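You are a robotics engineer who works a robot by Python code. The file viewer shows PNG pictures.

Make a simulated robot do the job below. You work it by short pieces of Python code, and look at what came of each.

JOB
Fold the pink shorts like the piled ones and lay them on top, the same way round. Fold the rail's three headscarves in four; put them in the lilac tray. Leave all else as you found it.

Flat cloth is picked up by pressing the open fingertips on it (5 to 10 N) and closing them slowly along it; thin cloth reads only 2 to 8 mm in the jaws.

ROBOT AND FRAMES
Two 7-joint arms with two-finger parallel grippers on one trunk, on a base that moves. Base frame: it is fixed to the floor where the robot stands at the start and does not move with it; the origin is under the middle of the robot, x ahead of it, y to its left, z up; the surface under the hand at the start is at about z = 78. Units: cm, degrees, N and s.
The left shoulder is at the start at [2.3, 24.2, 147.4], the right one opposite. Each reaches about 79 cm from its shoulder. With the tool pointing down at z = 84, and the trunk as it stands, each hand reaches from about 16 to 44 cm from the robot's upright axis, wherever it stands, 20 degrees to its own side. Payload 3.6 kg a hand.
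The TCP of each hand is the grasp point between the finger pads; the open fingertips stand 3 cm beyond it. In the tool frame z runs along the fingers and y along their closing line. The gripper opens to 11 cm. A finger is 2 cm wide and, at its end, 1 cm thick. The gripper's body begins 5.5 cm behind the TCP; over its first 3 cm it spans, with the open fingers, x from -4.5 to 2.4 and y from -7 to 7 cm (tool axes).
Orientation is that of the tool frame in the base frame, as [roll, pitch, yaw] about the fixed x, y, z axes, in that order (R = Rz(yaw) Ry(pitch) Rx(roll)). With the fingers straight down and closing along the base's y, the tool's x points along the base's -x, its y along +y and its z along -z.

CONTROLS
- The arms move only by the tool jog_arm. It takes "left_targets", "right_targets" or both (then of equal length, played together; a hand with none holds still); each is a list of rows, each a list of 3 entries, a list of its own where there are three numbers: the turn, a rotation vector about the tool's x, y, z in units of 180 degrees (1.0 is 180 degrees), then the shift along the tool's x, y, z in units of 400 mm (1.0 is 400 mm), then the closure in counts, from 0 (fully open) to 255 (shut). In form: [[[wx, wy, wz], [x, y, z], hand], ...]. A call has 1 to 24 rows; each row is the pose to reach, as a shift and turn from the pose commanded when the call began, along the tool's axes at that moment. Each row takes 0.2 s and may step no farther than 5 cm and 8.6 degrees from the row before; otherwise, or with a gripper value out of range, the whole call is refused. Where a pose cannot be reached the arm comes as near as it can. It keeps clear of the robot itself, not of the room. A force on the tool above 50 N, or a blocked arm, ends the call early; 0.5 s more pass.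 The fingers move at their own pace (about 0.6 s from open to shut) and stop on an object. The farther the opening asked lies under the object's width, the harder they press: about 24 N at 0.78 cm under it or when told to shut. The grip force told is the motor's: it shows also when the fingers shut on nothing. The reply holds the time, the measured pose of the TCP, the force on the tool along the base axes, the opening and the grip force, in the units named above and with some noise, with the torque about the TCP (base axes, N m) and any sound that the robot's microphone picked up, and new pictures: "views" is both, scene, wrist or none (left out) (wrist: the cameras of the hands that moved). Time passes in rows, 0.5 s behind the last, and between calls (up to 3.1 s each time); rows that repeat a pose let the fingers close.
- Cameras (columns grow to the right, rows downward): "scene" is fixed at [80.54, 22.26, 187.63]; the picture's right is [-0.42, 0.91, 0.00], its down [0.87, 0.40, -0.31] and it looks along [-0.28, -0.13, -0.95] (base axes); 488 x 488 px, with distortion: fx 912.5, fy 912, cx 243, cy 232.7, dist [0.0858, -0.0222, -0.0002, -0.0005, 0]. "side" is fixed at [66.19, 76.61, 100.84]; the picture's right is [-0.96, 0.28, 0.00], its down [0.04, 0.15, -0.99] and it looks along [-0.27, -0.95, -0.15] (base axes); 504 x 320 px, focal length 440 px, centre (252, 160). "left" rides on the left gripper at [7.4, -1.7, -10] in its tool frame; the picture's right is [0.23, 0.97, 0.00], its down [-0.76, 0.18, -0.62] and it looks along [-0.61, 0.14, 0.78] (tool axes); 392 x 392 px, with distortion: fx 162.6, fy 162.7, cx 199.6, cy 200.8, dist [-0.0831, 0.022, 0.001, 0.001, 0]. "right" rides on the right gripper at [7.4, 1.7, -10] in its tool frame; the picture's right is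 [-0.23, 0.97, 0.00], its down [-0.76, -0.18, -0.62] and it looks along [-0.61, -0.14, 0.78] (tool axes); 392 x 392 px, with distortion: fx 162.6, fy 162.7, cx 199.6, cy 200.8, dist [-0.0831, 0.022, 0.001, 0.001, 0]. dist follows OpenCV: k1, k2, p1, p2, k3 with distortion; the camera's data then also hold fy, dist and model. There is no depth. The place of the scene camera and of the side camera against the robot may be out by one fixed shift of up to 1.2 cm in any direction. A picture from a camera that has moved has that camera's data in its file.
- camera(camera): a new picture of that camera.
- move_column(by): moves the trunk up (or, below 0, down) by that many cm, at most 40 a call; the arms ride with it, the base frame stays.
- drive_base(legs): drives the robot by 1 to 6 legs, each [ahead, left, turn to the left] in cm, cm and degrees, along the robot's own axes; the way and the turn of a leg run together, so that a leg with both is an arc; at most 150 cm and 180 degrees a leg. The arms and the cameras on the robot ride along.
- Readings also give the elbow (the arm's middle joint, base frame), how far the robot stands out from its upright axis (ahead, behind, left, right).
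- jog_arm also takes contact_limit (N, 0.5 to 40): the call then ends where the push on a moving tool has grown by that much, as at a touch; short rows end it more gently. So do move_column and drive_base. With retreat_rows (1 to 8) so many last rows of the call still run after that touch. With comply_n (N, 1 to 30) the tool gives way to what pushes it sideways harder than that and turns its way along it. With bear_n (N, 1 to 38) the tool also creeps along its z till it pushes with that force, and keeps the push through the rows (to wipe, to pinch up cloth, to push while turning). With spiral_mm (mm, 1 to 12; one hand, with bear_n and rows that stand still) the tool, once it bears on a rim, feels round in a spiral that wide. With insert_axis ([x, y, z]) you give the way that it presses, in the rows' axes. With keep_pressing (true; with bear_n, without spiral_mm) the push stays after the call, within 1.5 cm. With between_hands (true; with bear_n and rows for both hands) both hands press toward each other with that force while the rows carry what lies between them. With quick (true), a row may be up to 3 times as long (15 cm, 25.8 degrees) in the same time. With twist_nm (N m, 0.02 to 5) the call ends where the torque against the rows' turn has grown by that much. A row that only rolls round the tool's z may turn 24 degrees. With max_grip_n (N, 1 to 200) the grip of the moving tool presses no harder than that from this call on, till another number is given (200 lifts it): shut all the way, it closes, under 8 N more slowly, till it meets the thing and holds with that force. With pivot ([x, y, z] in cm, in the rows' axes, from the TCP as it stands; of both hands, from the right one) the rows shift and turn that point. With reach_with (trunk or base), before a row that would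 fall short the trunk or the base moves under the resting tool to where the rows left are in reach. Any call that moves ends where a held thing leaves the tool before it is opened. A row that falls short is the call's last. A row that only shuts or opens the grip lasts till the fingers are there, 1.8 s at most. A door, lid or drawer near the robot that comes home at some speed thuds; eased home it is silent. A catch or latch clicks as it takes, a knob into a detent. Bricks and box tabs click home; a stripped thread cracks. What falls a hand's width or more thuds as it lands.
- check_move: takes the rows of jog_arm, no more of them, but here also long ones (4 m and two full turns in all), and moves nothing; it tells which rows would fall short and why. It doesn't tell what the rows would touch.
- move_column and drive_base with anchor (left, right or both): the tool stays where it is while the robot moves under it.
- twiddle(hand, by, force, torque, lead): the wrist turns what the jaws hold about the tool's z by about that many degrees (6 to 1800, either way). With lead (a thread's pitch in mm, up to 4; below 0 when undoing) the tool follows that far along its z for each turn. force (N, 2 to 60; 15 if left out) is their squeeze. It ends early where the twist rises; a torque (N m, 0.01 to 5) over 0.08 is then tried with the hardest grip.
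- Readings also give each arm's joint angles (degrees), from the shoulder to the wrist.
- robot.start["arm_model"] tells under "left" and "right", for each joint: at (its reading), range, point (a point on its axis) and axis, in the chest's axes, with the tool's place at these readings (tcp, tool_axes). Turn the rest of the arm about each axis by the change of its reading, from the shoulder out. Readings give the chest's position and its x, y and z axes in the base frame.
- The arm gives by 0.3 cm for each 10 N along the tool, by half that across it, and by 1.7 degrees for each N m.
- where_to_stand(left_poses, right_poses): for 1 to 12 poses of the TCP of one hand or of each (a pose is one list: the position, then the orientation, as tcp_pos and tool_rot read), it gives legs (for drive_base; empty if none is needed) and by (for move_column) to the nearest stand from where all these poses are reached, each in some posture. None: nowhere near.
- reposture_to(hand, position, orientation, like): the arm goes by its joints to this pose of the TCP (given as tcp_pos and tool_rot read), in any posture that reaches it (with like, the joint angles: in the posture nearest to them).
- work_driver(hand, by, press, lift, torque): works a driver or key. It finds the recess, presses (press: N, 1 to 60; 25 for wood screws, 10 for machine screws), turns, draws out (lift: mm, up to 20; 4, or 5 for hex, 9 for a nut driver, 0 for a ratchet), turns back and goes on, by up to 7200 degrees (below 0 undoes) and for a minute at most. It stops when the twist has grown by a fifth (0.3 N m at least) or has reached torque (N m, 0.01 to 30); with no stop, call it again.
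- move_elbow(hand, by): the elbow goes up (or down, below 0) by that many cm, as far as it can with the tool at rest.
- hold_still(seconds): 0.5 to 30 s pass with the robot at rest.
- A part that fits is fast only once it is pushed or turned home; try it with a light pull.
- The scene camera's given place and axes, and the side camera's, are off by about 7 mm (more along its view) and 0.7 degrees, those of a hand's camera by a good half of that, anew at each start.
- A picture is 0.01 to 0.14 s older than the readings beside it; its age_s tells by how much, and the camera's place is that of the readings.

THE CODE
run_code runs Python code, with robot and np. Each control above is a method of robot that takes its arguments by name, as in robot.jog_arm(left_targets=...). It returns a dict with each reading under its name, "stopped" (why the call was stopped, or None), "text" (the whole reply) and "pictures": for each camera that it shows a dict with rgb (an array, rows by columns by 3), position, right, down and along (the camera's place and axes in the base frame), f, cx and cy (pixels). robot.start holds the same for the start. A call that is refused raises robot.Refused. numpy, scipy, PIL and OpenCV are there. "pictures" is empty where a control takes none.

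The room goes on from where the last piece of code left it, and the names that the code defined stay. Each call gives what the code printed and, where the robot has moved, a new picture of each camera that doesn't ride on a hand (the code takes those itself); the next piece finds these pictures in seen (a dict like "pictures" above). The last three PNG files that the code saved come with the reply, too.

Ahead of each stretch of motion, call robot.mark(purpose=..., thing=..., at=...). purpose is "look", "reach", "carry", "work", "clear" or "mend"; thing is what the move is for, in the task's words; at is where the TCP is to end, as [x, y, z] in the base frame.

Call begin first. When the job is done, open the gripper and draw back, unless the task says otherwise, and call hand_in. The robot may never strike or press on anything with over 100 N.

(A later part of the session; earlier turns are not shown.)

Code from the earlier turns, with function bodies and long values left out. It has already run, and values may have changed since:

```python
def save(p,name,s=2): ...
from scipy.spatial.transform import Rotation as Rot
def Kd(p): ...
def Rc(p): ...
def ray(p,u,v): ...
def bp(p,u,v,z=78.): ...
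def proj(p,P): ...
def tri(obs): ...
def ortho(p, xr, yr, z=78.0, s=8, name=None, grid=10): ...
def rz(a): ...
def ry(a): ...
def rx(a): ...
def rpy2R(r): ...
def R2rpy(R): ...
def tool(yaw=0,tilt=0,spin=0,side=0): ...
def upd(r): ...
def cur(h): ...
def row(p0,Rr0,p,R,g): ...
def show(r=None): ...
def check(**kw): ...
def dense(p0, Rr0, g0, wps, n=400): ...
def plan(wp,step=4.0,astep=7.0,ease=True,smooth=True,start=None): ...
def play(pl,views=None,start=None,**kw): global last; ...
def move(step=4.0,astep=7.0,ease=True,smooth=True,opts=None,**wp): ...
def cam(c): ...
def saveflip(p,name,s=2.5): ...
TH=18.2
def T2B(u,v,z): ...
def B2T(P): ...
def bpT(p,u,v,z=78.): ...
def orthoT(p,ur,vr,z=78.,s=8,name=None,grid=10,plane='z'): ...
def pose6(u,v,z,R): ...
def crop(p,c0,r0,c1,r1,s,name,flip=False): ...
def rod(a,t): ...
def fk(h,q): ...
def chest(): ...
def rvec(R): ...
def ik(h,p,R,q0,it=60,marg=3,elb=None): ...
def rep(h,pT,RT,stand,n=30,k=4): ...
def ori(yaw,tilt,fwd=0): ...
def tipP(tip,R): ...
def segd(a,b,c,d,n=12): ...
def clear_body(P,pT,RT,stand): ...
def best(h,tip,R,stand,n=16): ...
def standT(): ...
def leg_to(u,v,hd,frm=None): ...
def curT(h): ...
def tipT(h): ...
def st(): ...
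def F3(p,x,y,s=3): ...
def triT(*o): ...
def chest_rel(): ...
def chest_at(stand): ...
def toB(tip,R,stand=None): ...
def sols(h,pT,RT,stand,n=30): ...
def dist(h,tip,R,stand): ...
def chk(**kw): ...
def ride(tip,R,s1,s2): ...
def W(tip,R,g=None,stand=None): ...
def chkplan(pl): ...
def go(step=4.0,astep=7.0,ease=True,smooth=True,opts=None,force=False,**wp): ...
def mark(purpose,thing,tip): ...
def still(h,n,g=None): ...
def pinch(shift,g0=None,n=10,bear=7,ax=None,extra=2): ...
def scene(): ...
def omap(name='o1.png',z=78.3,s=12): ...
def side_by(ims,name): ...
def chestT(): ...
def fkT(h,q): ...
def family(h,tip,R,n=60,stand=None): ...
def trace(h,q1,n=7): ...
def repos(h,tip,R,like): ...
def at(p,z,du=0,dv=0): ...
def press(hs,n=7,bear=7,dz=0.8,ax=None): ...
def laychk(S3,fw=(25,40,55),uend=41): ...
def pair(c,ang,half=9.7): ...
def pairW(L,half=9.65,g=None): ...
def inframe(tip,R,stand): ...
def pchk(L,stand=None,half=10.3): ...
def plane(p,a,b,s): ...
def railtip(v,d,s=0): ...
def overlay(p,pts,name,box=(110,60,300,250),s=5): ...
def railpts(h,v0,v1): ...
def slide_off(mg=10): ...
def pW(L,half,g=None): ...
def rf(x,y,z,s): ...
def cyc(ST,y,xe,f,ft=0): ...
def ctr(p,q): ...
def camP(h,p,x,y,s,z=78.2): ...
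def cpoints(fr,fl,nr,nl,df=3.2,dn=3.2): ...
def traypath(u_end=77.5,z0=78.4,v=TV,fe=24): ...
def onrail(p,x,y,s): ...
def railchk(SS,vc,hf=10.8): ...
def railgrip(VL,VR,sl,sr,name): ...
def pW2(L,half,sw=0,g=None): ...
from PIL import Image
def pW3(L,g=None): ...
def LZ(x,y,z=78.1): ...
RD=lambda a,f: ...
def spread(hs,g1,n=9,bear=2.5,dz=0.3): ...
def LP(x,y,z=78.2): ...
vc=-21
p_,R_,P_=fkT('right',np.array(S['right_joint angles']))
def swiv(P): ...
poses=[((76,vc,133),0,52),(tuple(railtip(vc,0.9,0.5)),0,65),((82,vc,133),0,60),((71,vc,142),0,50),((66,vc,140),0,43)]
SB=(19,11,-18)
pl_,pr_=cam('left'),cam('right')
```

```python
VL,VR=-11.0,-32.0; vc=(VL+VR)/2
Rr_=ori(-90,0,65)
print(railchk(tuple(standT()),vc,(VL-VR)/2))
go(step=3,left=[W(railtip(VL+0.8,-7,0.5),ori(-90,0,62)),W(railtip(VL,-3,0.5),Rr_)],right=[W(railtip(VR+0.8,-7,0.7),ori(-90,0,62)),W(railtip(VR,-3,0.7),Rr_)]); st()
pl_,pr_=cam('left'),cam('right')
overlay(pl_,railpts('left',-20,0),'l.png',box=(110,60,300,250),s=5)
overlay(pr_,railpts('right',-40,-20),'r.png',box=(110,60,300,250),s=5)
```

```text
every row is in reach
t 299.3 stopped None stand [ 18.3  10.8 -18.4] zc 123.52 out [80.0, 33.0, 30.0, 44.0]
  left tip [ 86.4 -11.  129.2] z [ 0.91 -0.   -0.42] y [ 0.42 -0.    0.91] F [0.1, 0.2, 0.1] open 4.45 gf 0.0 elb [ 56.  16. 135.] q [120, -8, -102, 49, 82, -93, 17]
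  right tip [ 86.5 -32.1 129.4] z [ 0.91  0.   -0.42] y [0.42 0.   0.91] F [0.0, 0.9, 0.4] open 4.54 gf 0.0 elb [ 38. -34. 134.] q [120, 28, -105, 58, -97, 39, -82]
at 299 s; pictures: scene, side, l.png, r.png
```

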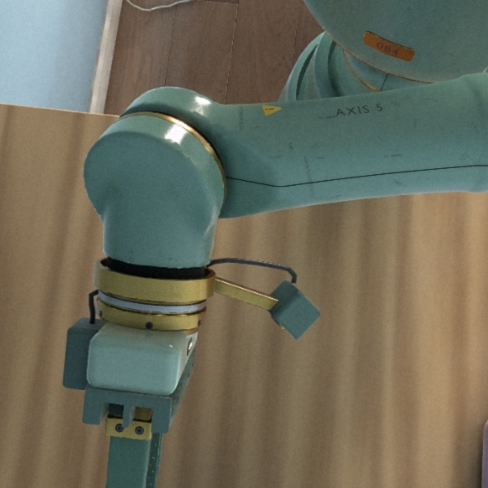

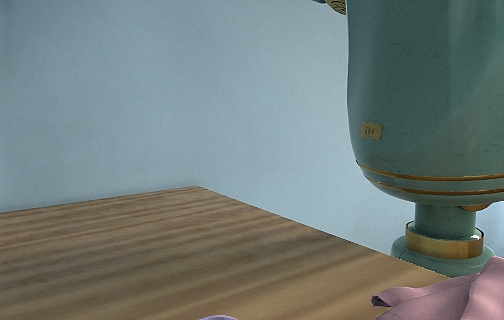

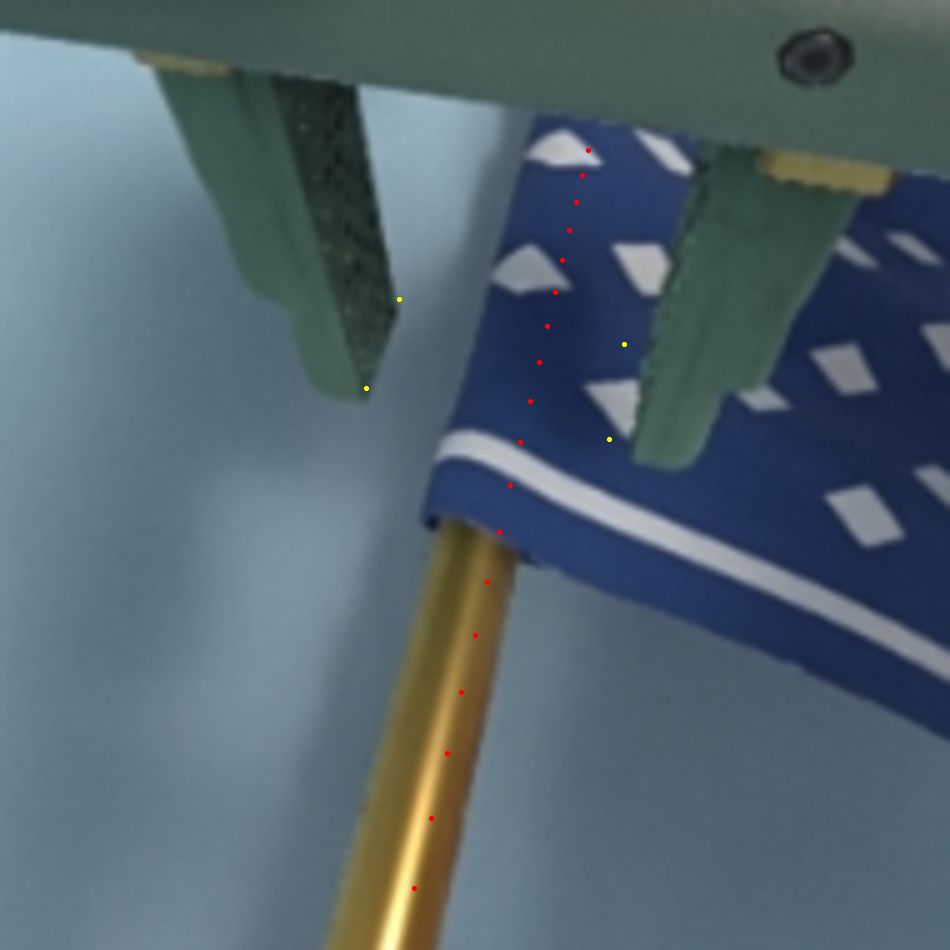

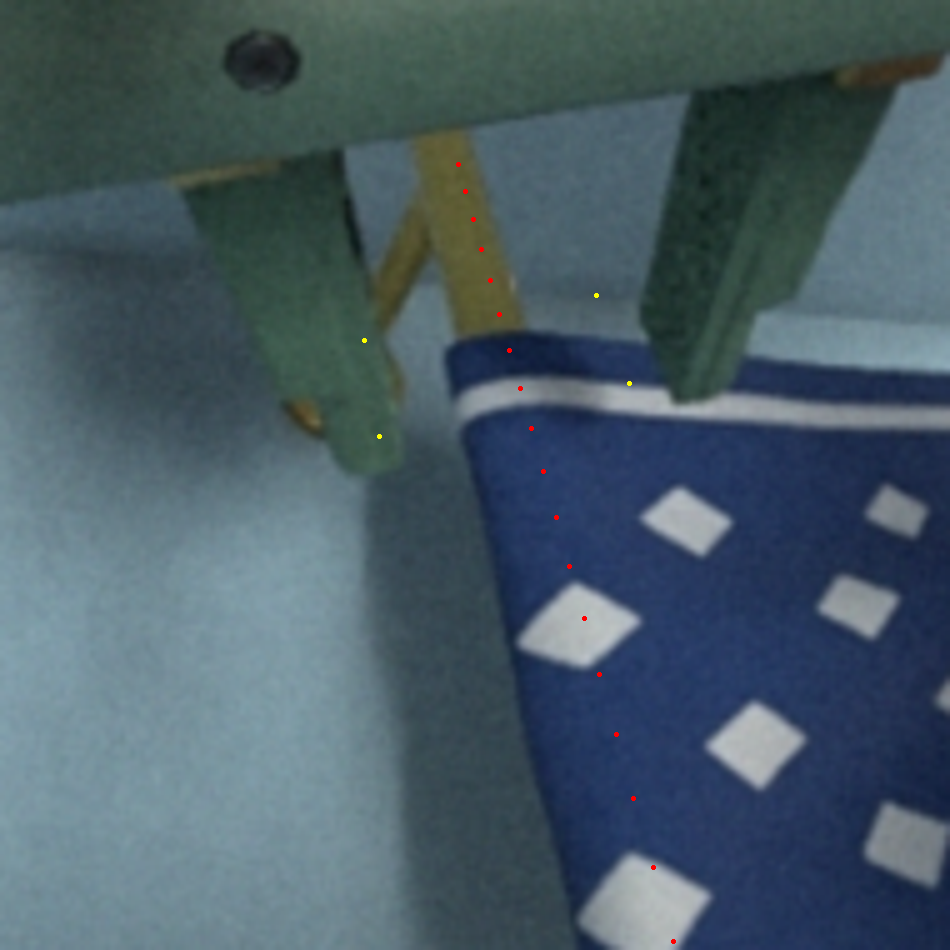

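```python
VL,VR=-11.2,-32.7; vc=(VL+VR)/2; HB=(VL-VR)/2
print(railchk(tuple(standT()),vc,HB))
railgrip(VL,VR,0.6,0.85,'blue headscarf')
pl_,pr_=cam('left'),cam('right')
saveflip(pl_,'l.png',2.5); saveflip(pr_,'r.png',2.5)
```

```text
every row is in reach
t 304.7 stopped None stand [ 18.3  10.8 -18.4] zc 123.53 out [82.0, 33.0, 30.0, 39.0]
  left tip [ 89.8 -11.2 127.8] z [ 0.91  0.01 -0.42] y [0.42 0.01 0.91] F [-0.6, -0.7, 3.8] open 1.89 gf 7.1 elb [ 55.  13. 132.] q [115, -13, -102, 34, 77, -84, 7]
  right tip [ 89.8 -32.7 127.7] z [ 0.91 -0.   -0.42] y [ 0.42 -0.01  0.91] F [-3.7, 0.5, 0.0] open 1.89 gf 6.5 elb [ 42. -31. 132.] q [113, 20, -101, 41, -90, 40, -95]
t 309.7 stopped None stand [ 18.3  10.8 -18.4] zc 123.47 out [80.0, 33.0, 30.0, 43.0]
  left tip [ 87.2 -11.1 129. ] z [ 0.91 -0.   -0.42] y [ 0.42 -0.    0.91] F [0.2, 0.5, -0.2] open 0.23 gf 8.7 elb [ 56.  15. 135.] q [119, -9, -103, 46, 81, -90, 15]
  right tip [ 87.3 -32.7 129. ] z [ 0.91 -0.01 -0.42] y [ 0.42 -0.    0.91] F [-0.1, 1.2, 0.5] open 0.27 gf 7.8 elb [ 39. -34. 134.] q [118, 26, -104, 54, -96, 39, -85]
at 310 s; pictures: scene, side, l.png, r.png
```

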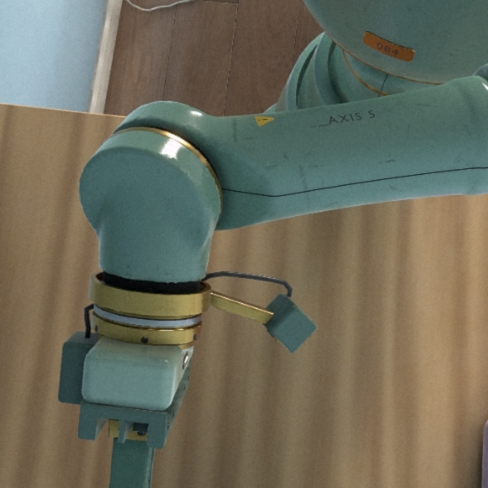

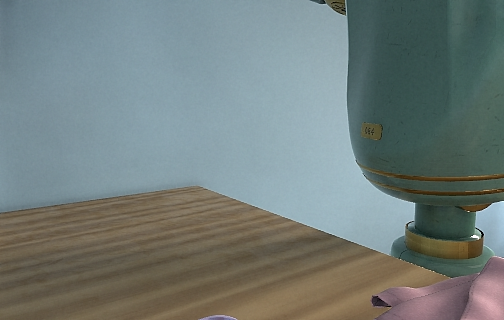

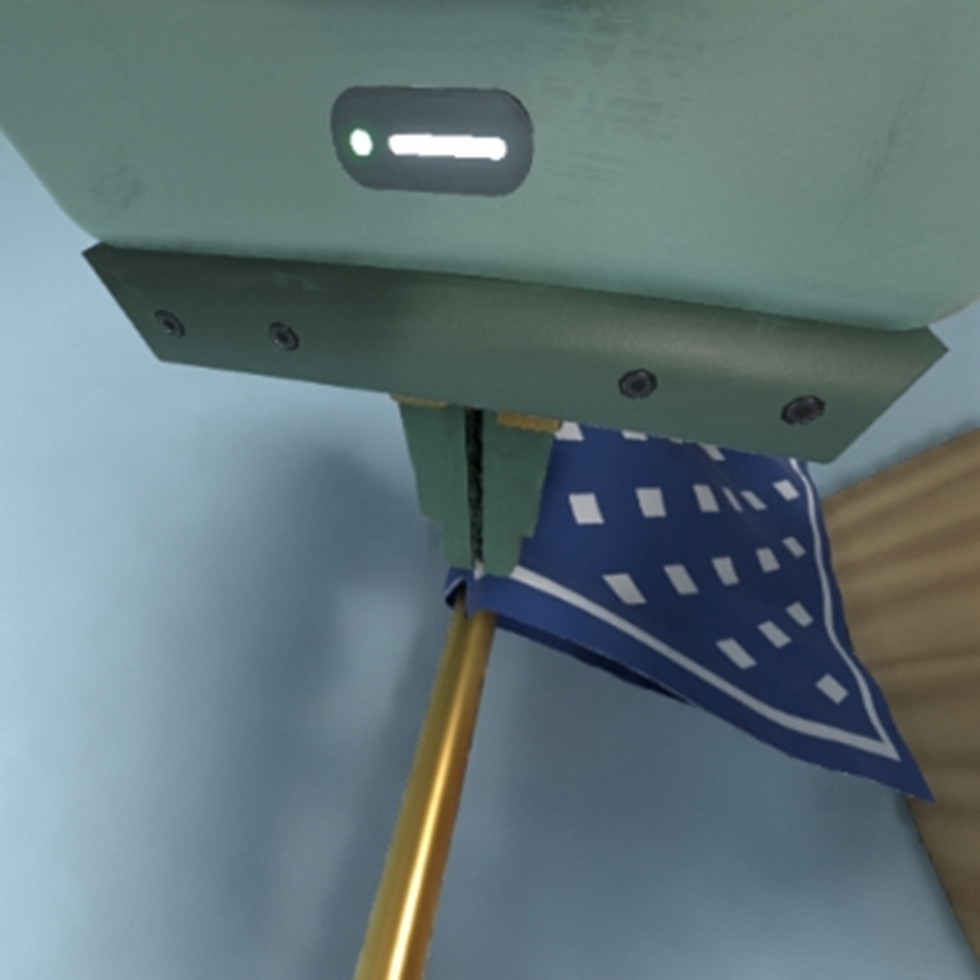

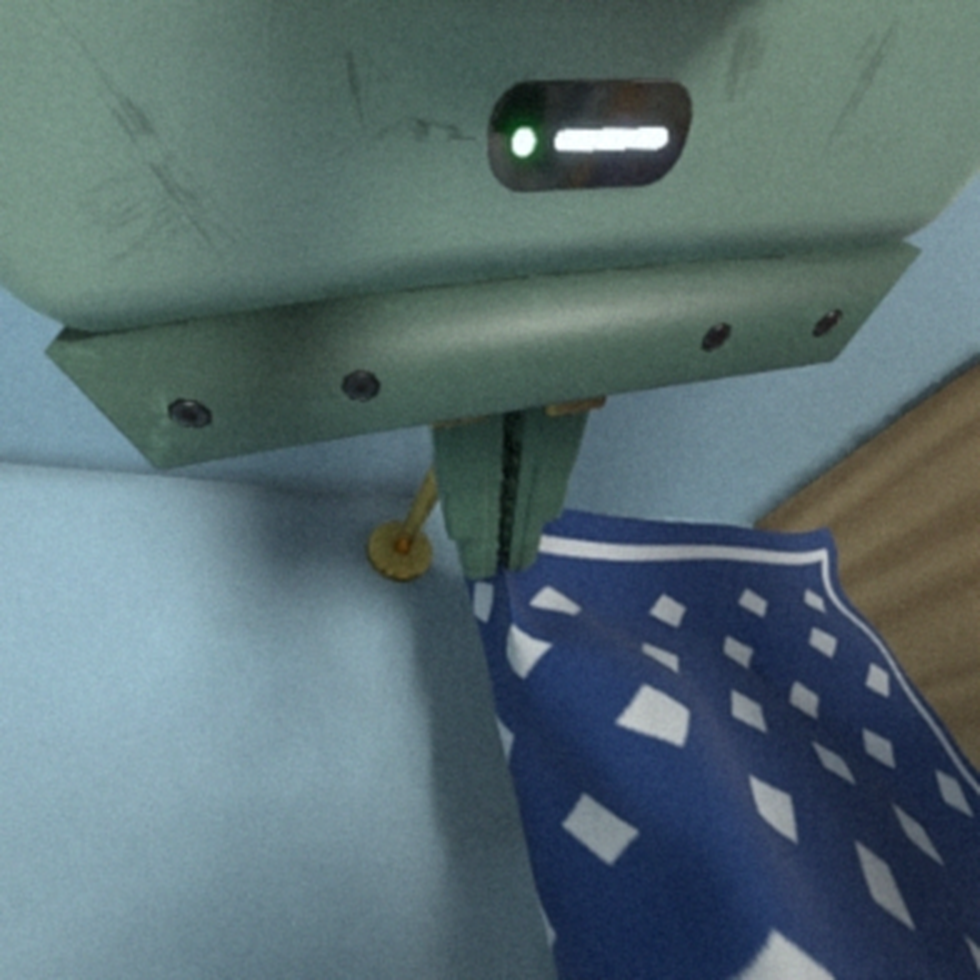

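```python
s=standT(); h=s[2]
mark('carry','blue headscarf',rf(33,8,79.3,s))
La=[((82,vc,133),0,60),((71,vc+0.7,142),0,50),((66,vc+3,140.5),-3,43)]
Lb=[(rf(54,5,124,s),h+3,36),(rf(60,7.5,110,s),h,33)]
print(chkplan(plan(pW(La+Lb,HB),3,7,True,True)))
go(step=2.6,**pW(La,HB)); st()
pl_,pr_=cam('left'),cam('right')
saveflip(pl_,'l.png',2); saveflip(pr_,'r.png',2)
p=cam('side'); Image.fromarray(p['rgb']).resize((1008,640),Image.LANCZOS).save('side.png')
```

```text
every row is in reach
t 313.3 stopped None stand [ 18.3  10.8 -18.4] zc 123.49 out [58.0, 33.0, 30.0, 50.0]
  left tip [ 66.6  -8.4 140.5] z [ 0.68 -0.03 -0.73] y [ 0.73 -0.03  0.68] F [0.3, 0.2, 0.0] open 0.23 gf 8.7 elb [ 50.  19. 145.] q [141, -6, -87, 59, 134, -130, 33]
  right tip [ 65.4 -29.8 140.5] z [ 0.68 -0.03 -0.73] y [ 0.73 -0.04  0.68] F [0.0, 0.4, 0.0] open 0.27 gf 8.9 elb [ 25. -36. 144.] q [152, 40, -113, 80, -92, 86, -92]
at 315 s; pictures: scene, side, l.png, r.png, side.png
```

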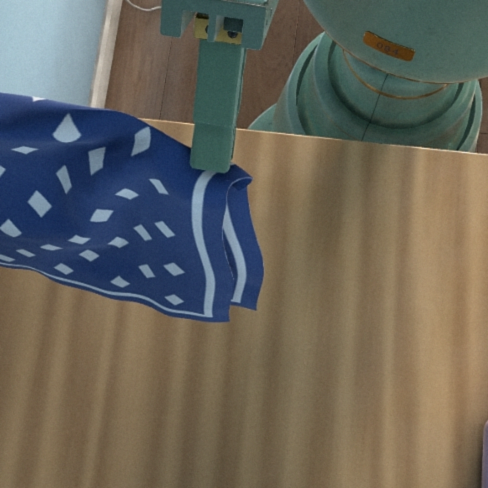

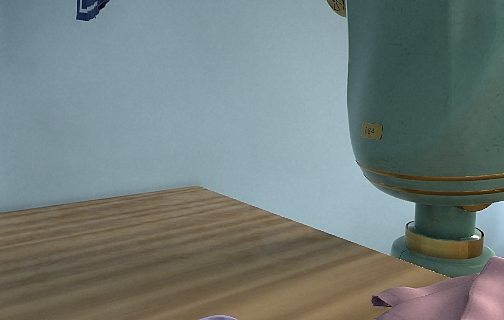

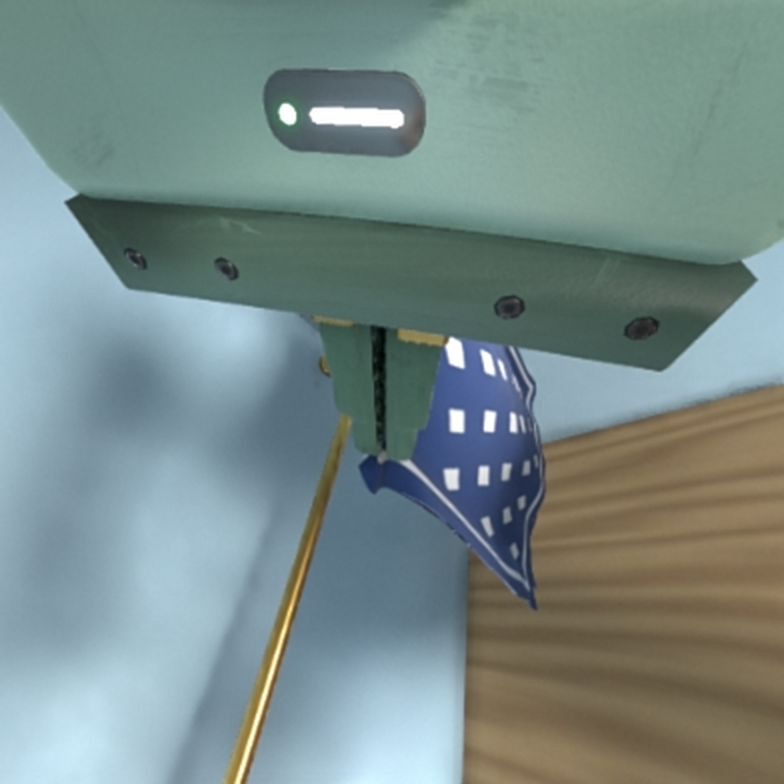

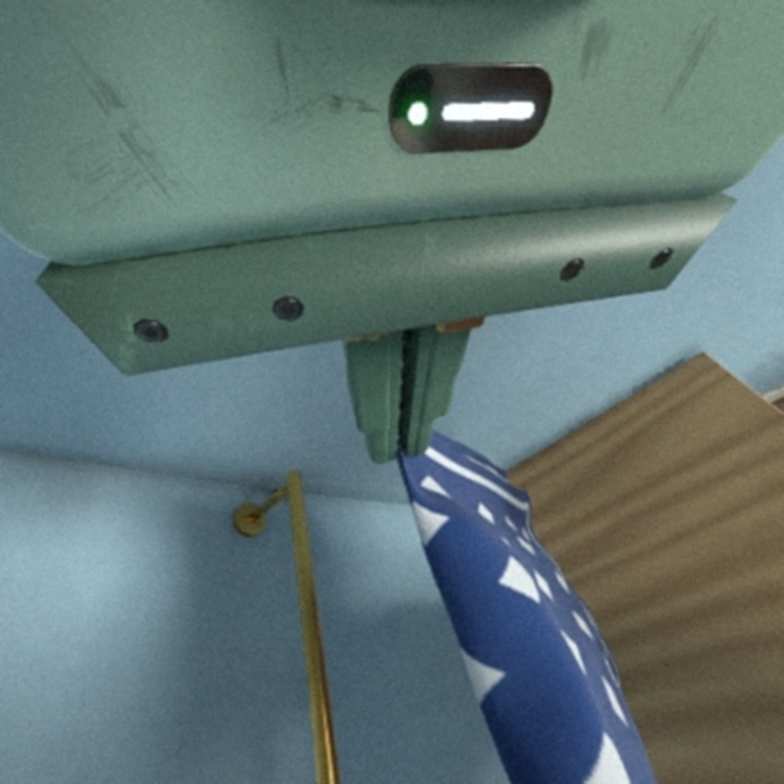

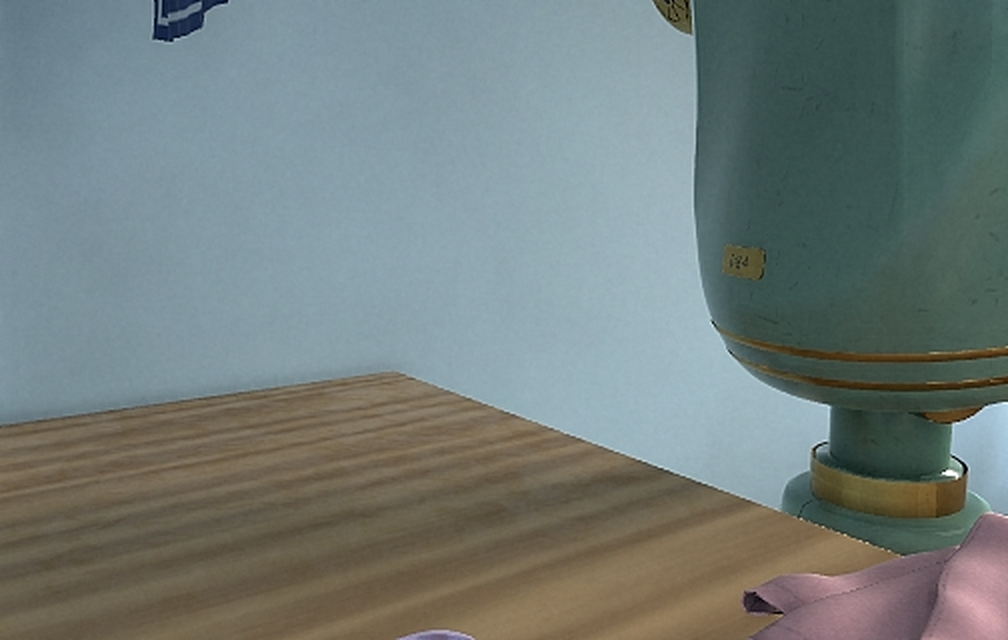

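```python
Lb=[(rf(54,4,124,s),h+5,36),(rf(60,7.5,107,s),h,33)]
go(step=3.0,**pW(Lb,HB)); st()
pl_,pr_=cam('left'),cam('right')
saveflip(pl_,'l.png',2); saveflip(pr_,'r.png',2)
p=cam('side'); Image.fromarray(p['rgb']).resize((1008,640),Image.LANCZOS).save('side.png')
```

```text
t 320.9 stopped None stand [ 18.3  10.8 -18.4] zc 123.42 out [61.0, 33.0, 49.0, 34.0]
  left tip [ 81.1   9.2 106.9] z [ 0.52 -0.17 -0.84] y [ 0.8  -0.26  0.54] F [0.1, 0.3, -0.2] open 0.23 gf 8.5 elb [ 62.  41. 122.] q [92, 40, -81, 102, 89, -97, 1]
  right tip [ 74.4 -11.3 106.9] z [ 0.52 -0.18 -0.84] y [ 0.79 -0.27  0.55] F [-0.1, 0.4, 0.2] open 0.27 gf 7.2 elb [ 43. -26. 136.] q [122, 9, -122, 89, -116, 68, -24]
at 322 s; pictures: scene, side, l.png, r.png, side.png
```

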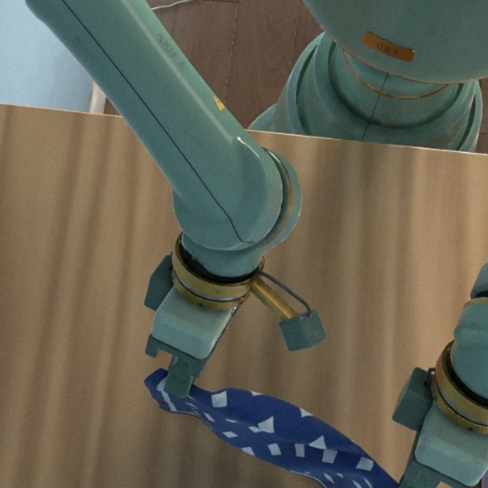

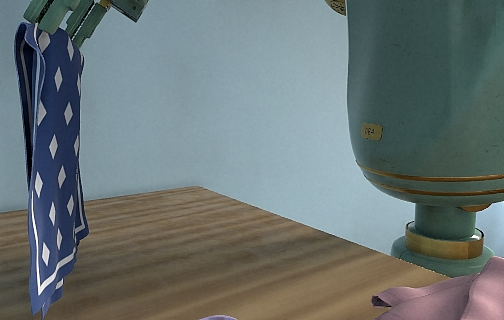

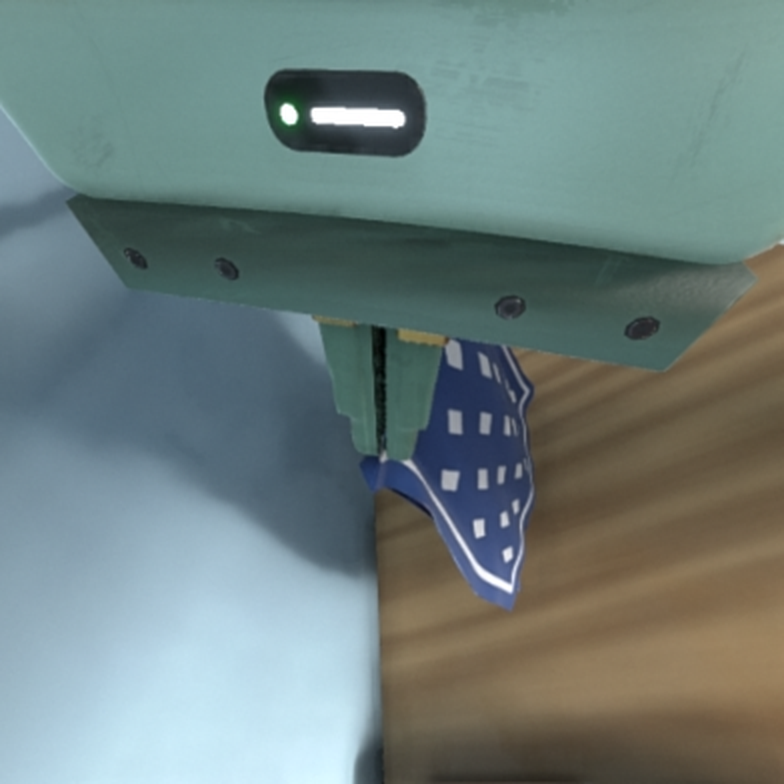

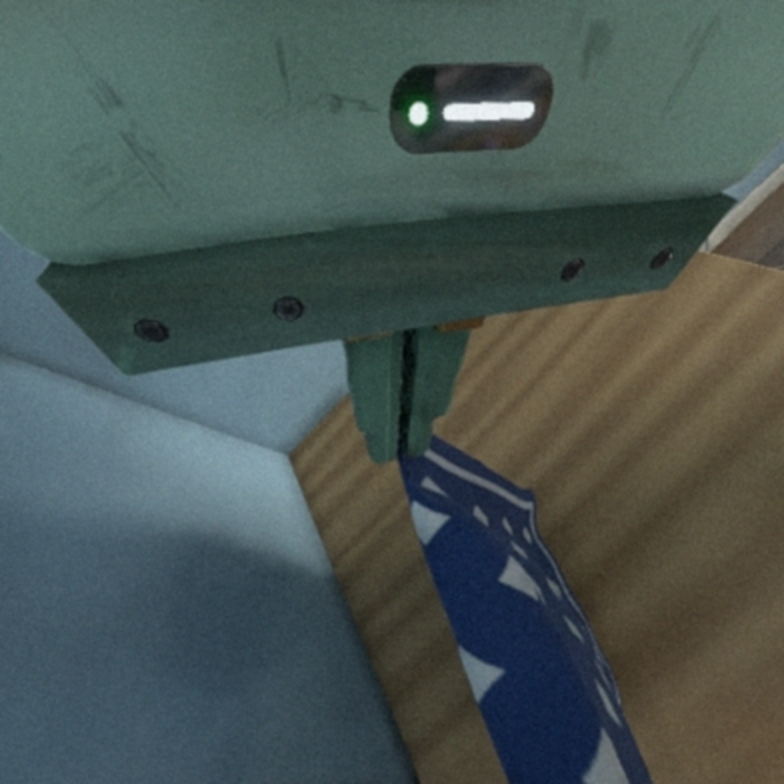

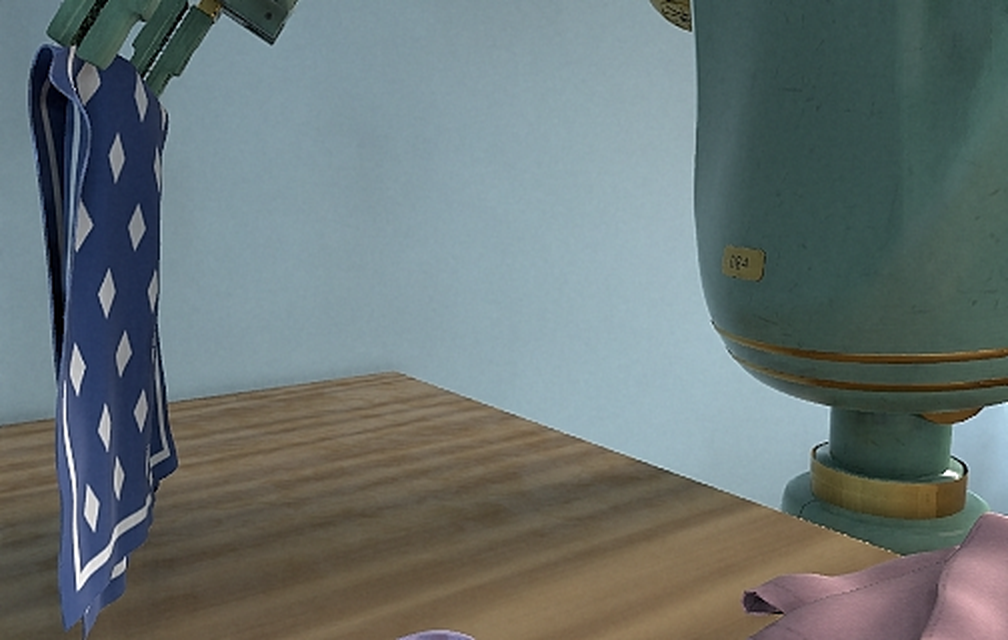

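```python
def onv(p,x,y,v):
    r_=rz(-TH)@ray(p,x,y); o=B2T(p['position']); return (o+r_*(v-o[1])/r_[1]).round(1)
print(onv(p,34,316,11),onv(p,43,320,11),onv(p,88,235,-13),onv(p,27,22,11))
zb=onv(p,34,316,11)[2]; zt0=106.9-(zb-78.0); print('tip z at touch',zt0)
L1=[(rf(59.3,7.7,zt0+0.3,s),h,33),(rf(55.5,8,zt0-1.4,s),h,33),(rf(50.5,8,zt0-4.0,s),h,32)]
go(step=1.6,**pW(L1,HB)); st()
pl_,pr_=cam('left'),cam('right')
saveflip(pl_,'l.png',2.5); saveflip(pr_,'r.png',2.5)
p=cam('side'); Image.fromarray(p['rgb']).resize((1008,640),Image.LANCZOS).save('side.png')
```

```text
[82.2 11.  81.2] [81.5 11.  80.6] [ 71.6 -13.   80. ] [ 81.   11.  106.5]
tip z at touch 103.7
t 324.2 stopped None stand [ 18.3  10.8 -18.4] zc 123.51 out [51.0, 33.0, 52.0, 33.0]
  left tip [72.1 12.7 99.8] z [ 0.51 -0.17 -0.85] y [ 0.8  -0.26  0.53] F [0.2, 0.3, -0.2] open 0.23 gf 8.4 elb [ 59.  45. 119.] q [84, 50, -86, 124, 79, -98, 16]
  right tip [65.3 -7.7 99.7] z [ 0.5  -0.17 -0.85] y [ 0.81 -0.27  0.53] F [-0.2, 0.7, 0.9] open 0.27 gf 8.4 elb [ 44. -25. 135.] q [121, 8, -125, 109, -131, 70, 1]
at 325 s; pictures: scene, side, l.png, r.png, side.png
```

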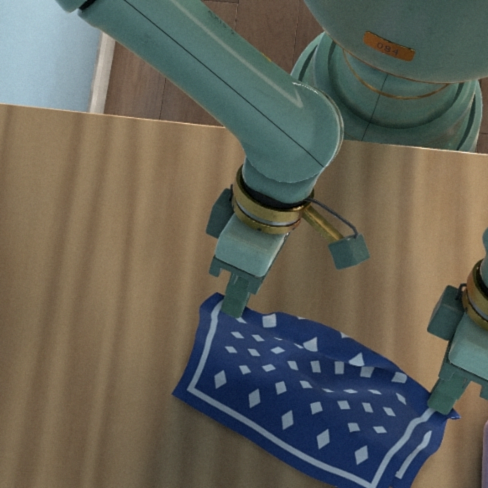

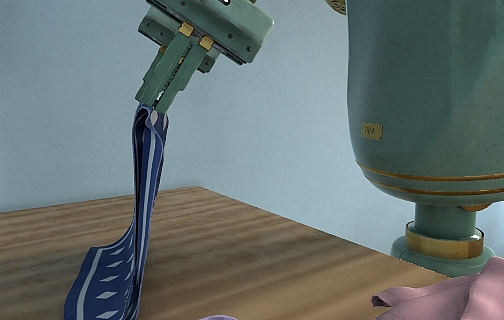

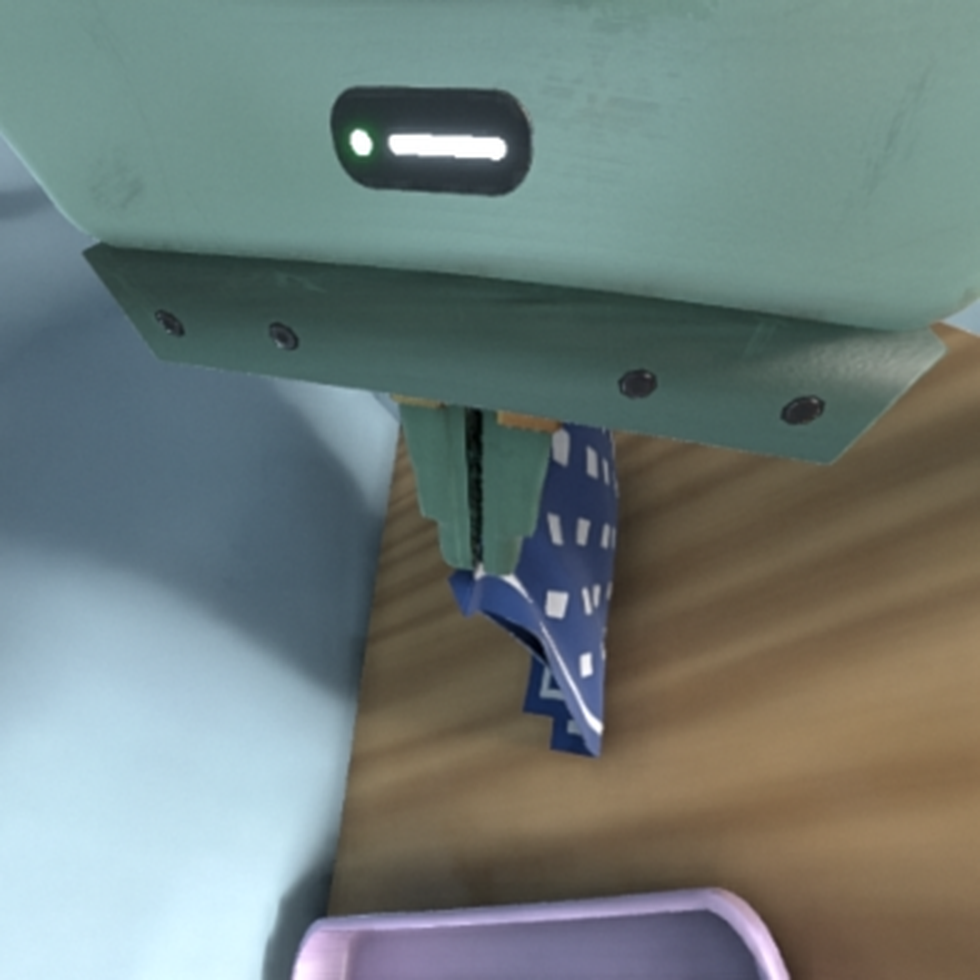

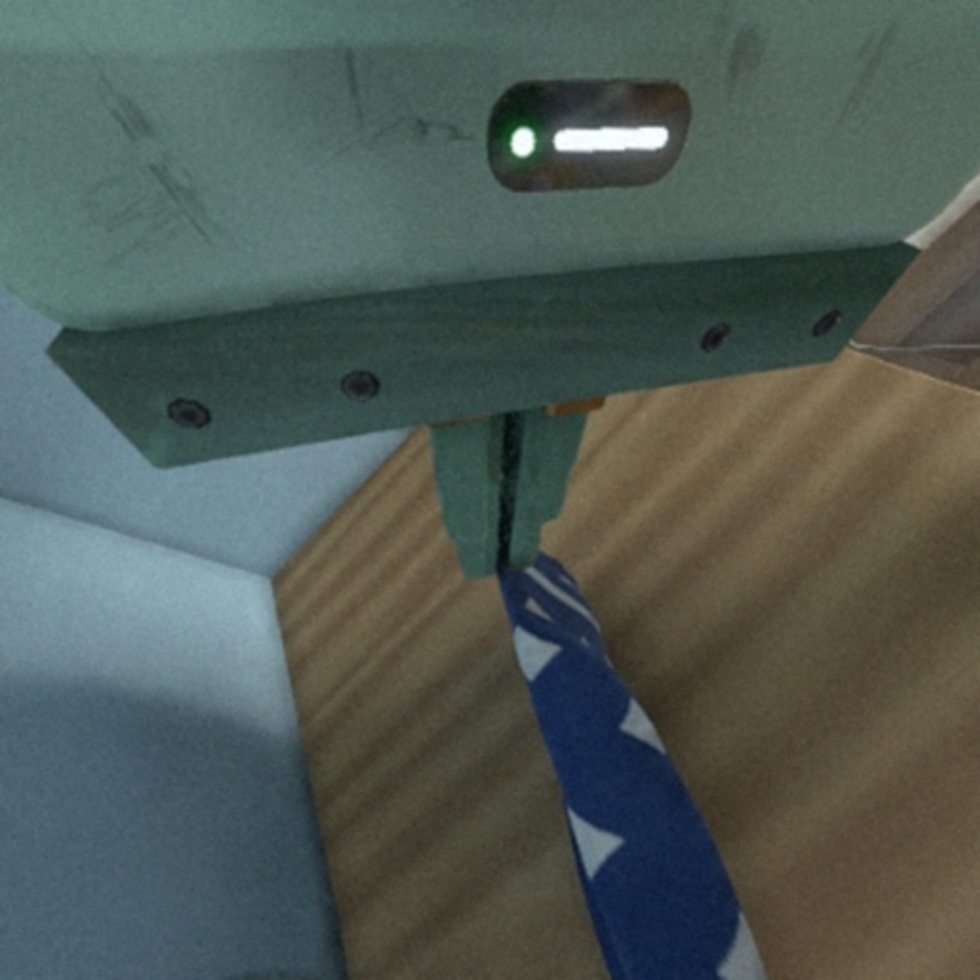

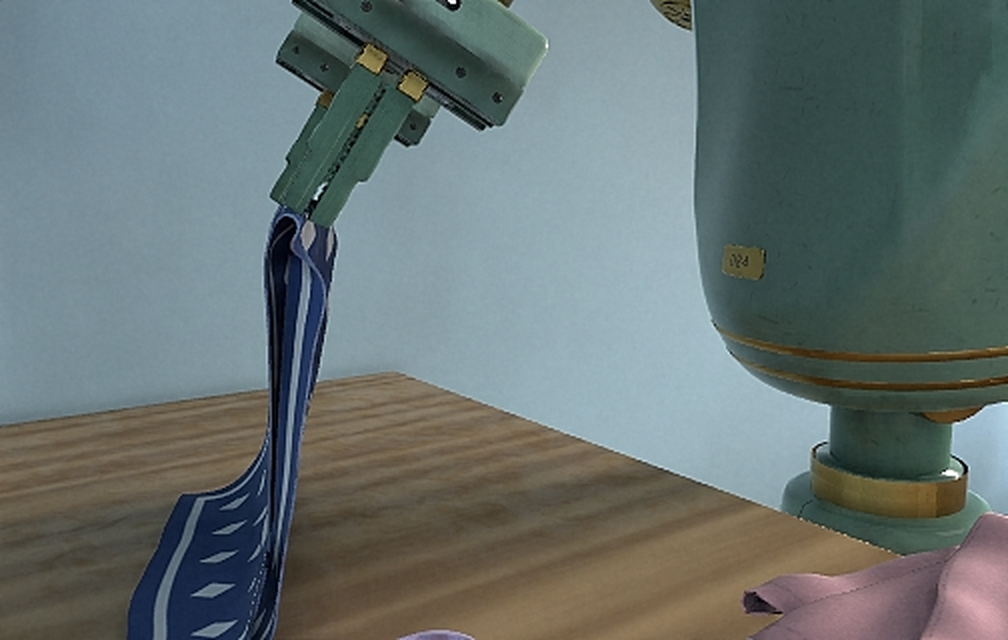

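```python
L2=[(rf(44,8,91.3,s),h,30),(rf(37,8,82.3,s),h,28),(rf(33,8,79.1,s),h,27)]
go(step=2.2,**pW(L2,HB)); st()
mark('clear','blue headscarf',rf(31.5,8,83,s))
go(step=1.0,**pW([(rf(32.6,8,79.3,s),h,27)],HB,190))
go(step=2.5,**pW([(rf(31.5,8,83,s),h,20)],HB,170)); st()
p=omap()
Image.fromarray(p['rgb']).crop((160,180,488,488)).resize((984,924),Image.LANCZOS).save('sc.png')
p=cam('side'); Image.fromarray(p['rgb']).resize((1008,640),Image.LANCZOS).save('side.png')
```

```text
t 328.1 stopped None stand [ 18.3  10.8 -18.4] zc 123.52 out [43.0, 33.0, 54.0, 30.0]
  left tip [55.5 18.4 79.2] z [ 0.43 -0.14 -0.89] y [ 0.85 -0.28  0.45] F [0.3, 0.3, 0.1] open 0.23 gf 8.1 elb [ 53.  48. 108.] q [53, 51, -103, 131, 37, -93, 34]
  right tip [48.7 -2.1 79.2] z [ 0.43 -0.14 -0.89] y [ 0.85 -0.28  0.45] F [-0.1, 0.7, 0.8] open 0.27 gf 8.4 elb [ 47. -18. 119.] q [93, -9, -142, 116, -164, 82, 35]
t 330.7 stopped None stand [ 18.3  10.8 -18.4] zc 123.52 out [44.0, 33.0, 54.0, 30.0]
  left tip [54.1 18.5 83. ] z [ 0.33 -0.11 -0.94] y [ 0.89 -0.3   0.34] F [0.1, 0.3, 0.1] open 3.74 gf 0.1 elb [ 54.  48. 110.] q [57, 53, -99, 138, 54, -100, 34]
  right tip [47.3 -1.7 83. ] z [ 0.33 -0.11 -0.94] y [ 0.89 -0.3   0.35] F [0.1, 0.5, 0.0] open 3.78 gf 0.0 elb [ 47. -20. 123.] q [99, -4, -135, 122, -154, 79, 30]
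at 331 s; pictures: scene, side, o1.png, sc.png, side.png
```

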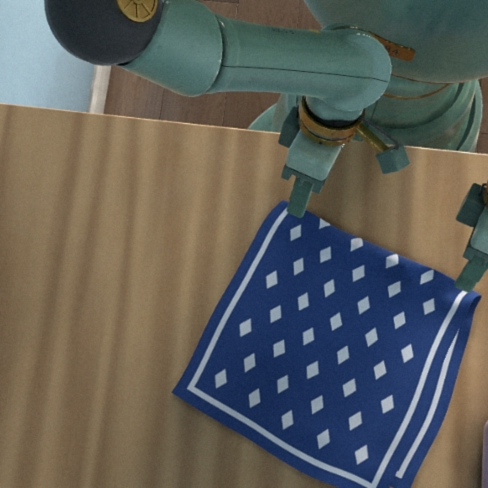

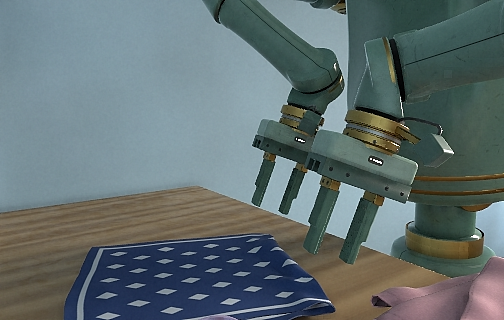

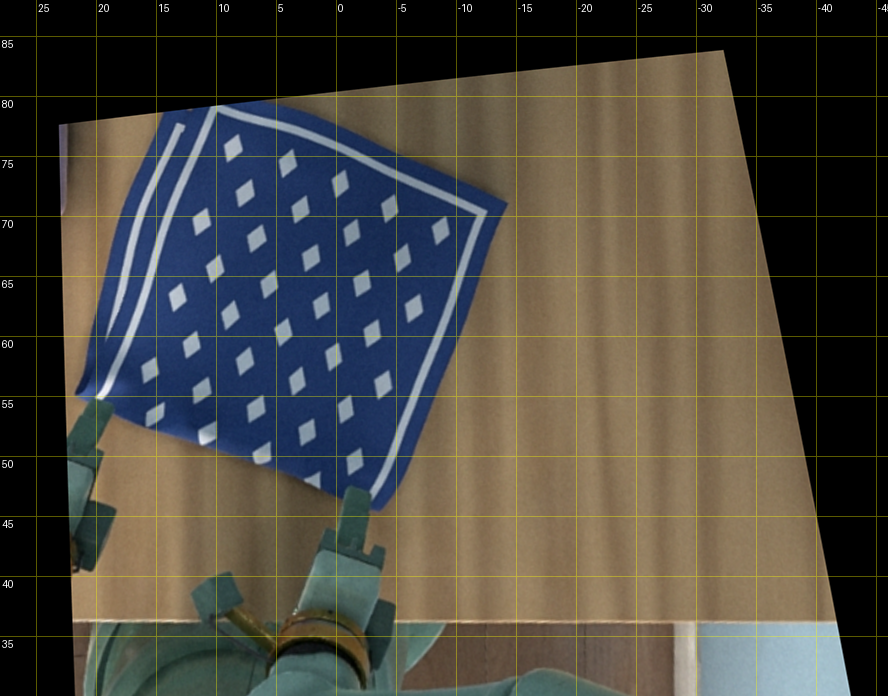

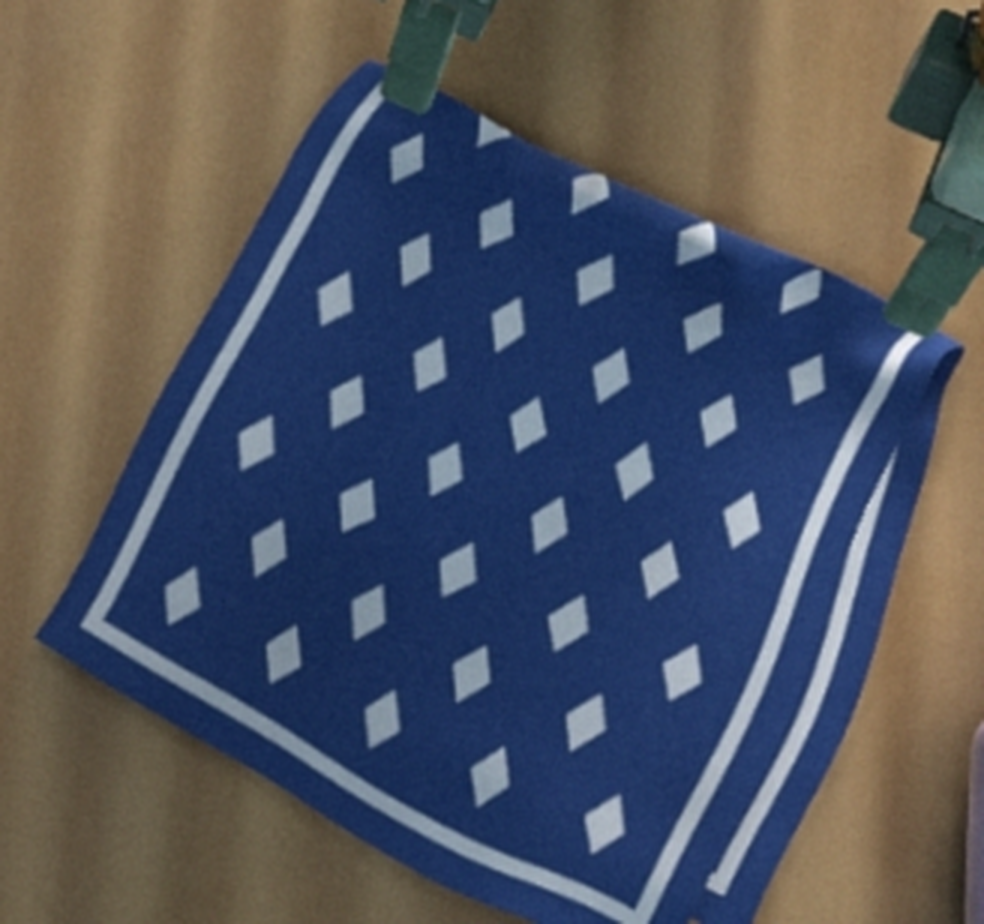

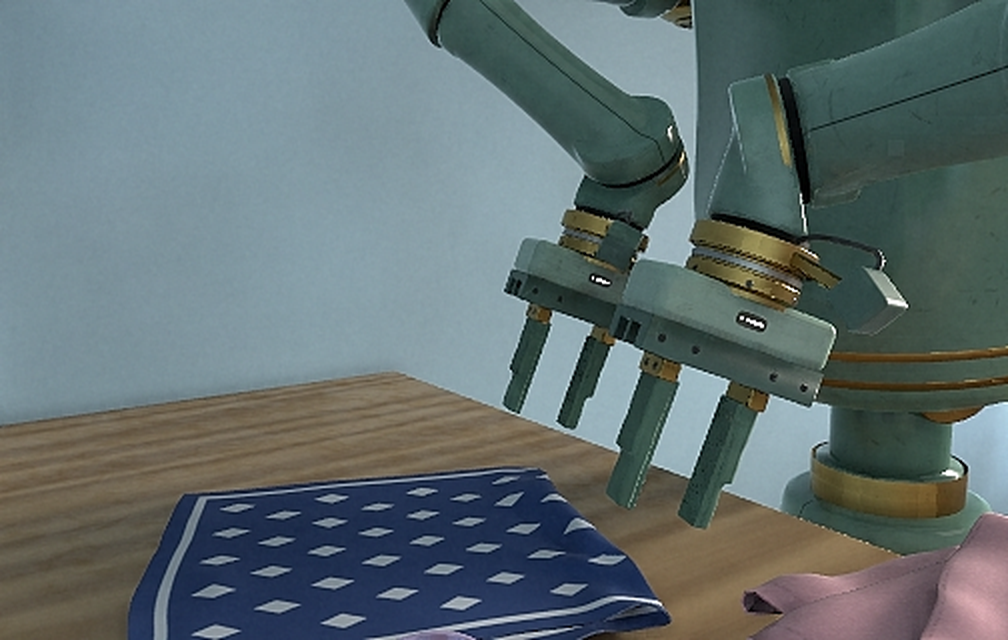

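```python
an=-111; av=rz(an+90)@np.array([1.,0,0]); lv=rz(an+90)@np.array([0,1.,0])
Rc_=Rot.from_rotvec(-np.radians(12)*lv).as_matrix()@RD(an,12); print(Rc_[:,2],Rc_[:,0],Rc_[:,1])
off=Rc_@np.array([-0.9,-4.0,0]); print(off)
FLt=np.array([81.0,11.0,78.0]); cp=FLt-2.2*lv-1.1*av; print(cp,cp-off)
pn=np.array([50.25,9.05,0])+3.2*av; print(pn)
Lw=[W(tipT('left')*np.array([1,1,0])+np.array([12,-3,87]),RD(h-42,5),128),W(cp-off+np.array([0,0,3.0]),Rc_,105)]
Rw_=[W((49.5,2.5,87),RD(h-42,5),128),W((pn[0],pn[1],83),RD(an,0),115)]
print(chkplan(plan(dict(left=Lw+[W(cp-off,Rc_),W(cp-off+2.2*lv,Rc_),W((73.3,1.8,83),RD(an,0)),W((73.3,1.8,78),RD(an,0))],right=Rw_+[Rw_[-1]]*3+[W((pn[0],pn[1],78),RD(an,0))]),4,8,True,True)))
```

```text
[ 0.1153518  -0.26698297 -0.95677273] [ 0.91317945 -0.35053675  0.20791169] [-0.39089288 -0.89768819  0.20336832]
[ 0.74171003  3.90623582 -1.00059381]
[79.18465204  9.34032781 78.        ] [78.44294201  5.43409199 79.00059381]
[53.23745736  7.90322256  0.        ]
every row is in reach
at 331 s; pictures: scene, side
```

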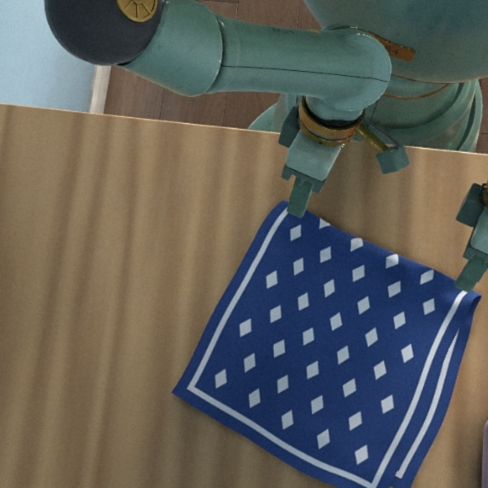

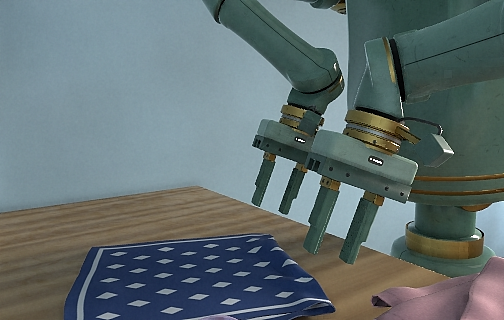

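```python
mark('reach','blue headscarf',tuple(cp-off))
go(step=4,left=Lw,right=Rw_); st()
pl_,pr_=cam('left'),cam('right')
saveflip(pl_,'l.png',2.5); saveflip(pr_,'r.png',2.5)
p=omap()
```

```text
t 335.1 stopped None stand [ 18.3  10.8 -18.4] zc 123.43 out [66.0, 33.0, 43.0, 30.0]
  left tip [78.5  5.5 82. ] z [ 0.12 -0.26 -0.96] y [-0.39 -0.9   0.2 ] F [0.2, 0.5, 0.3] open 6.47 gf 0.0 elb [ 60.  34. 111.] q [70, 27, -84, 70, 91, -70, -122]
  right tip [53.2  7.9 83. ] z [-0. -0. -1.] y [-0.36 -0.93  0.  ] F [0.0, 0.1, 0.2] open 6.09 gf 0.0 elb [ 46. -19. 114.] q [80, -4, -107, 89, -133, 89, 75]
at 335 s; pictures: scene, side, l.png, r.png, o1.png
```

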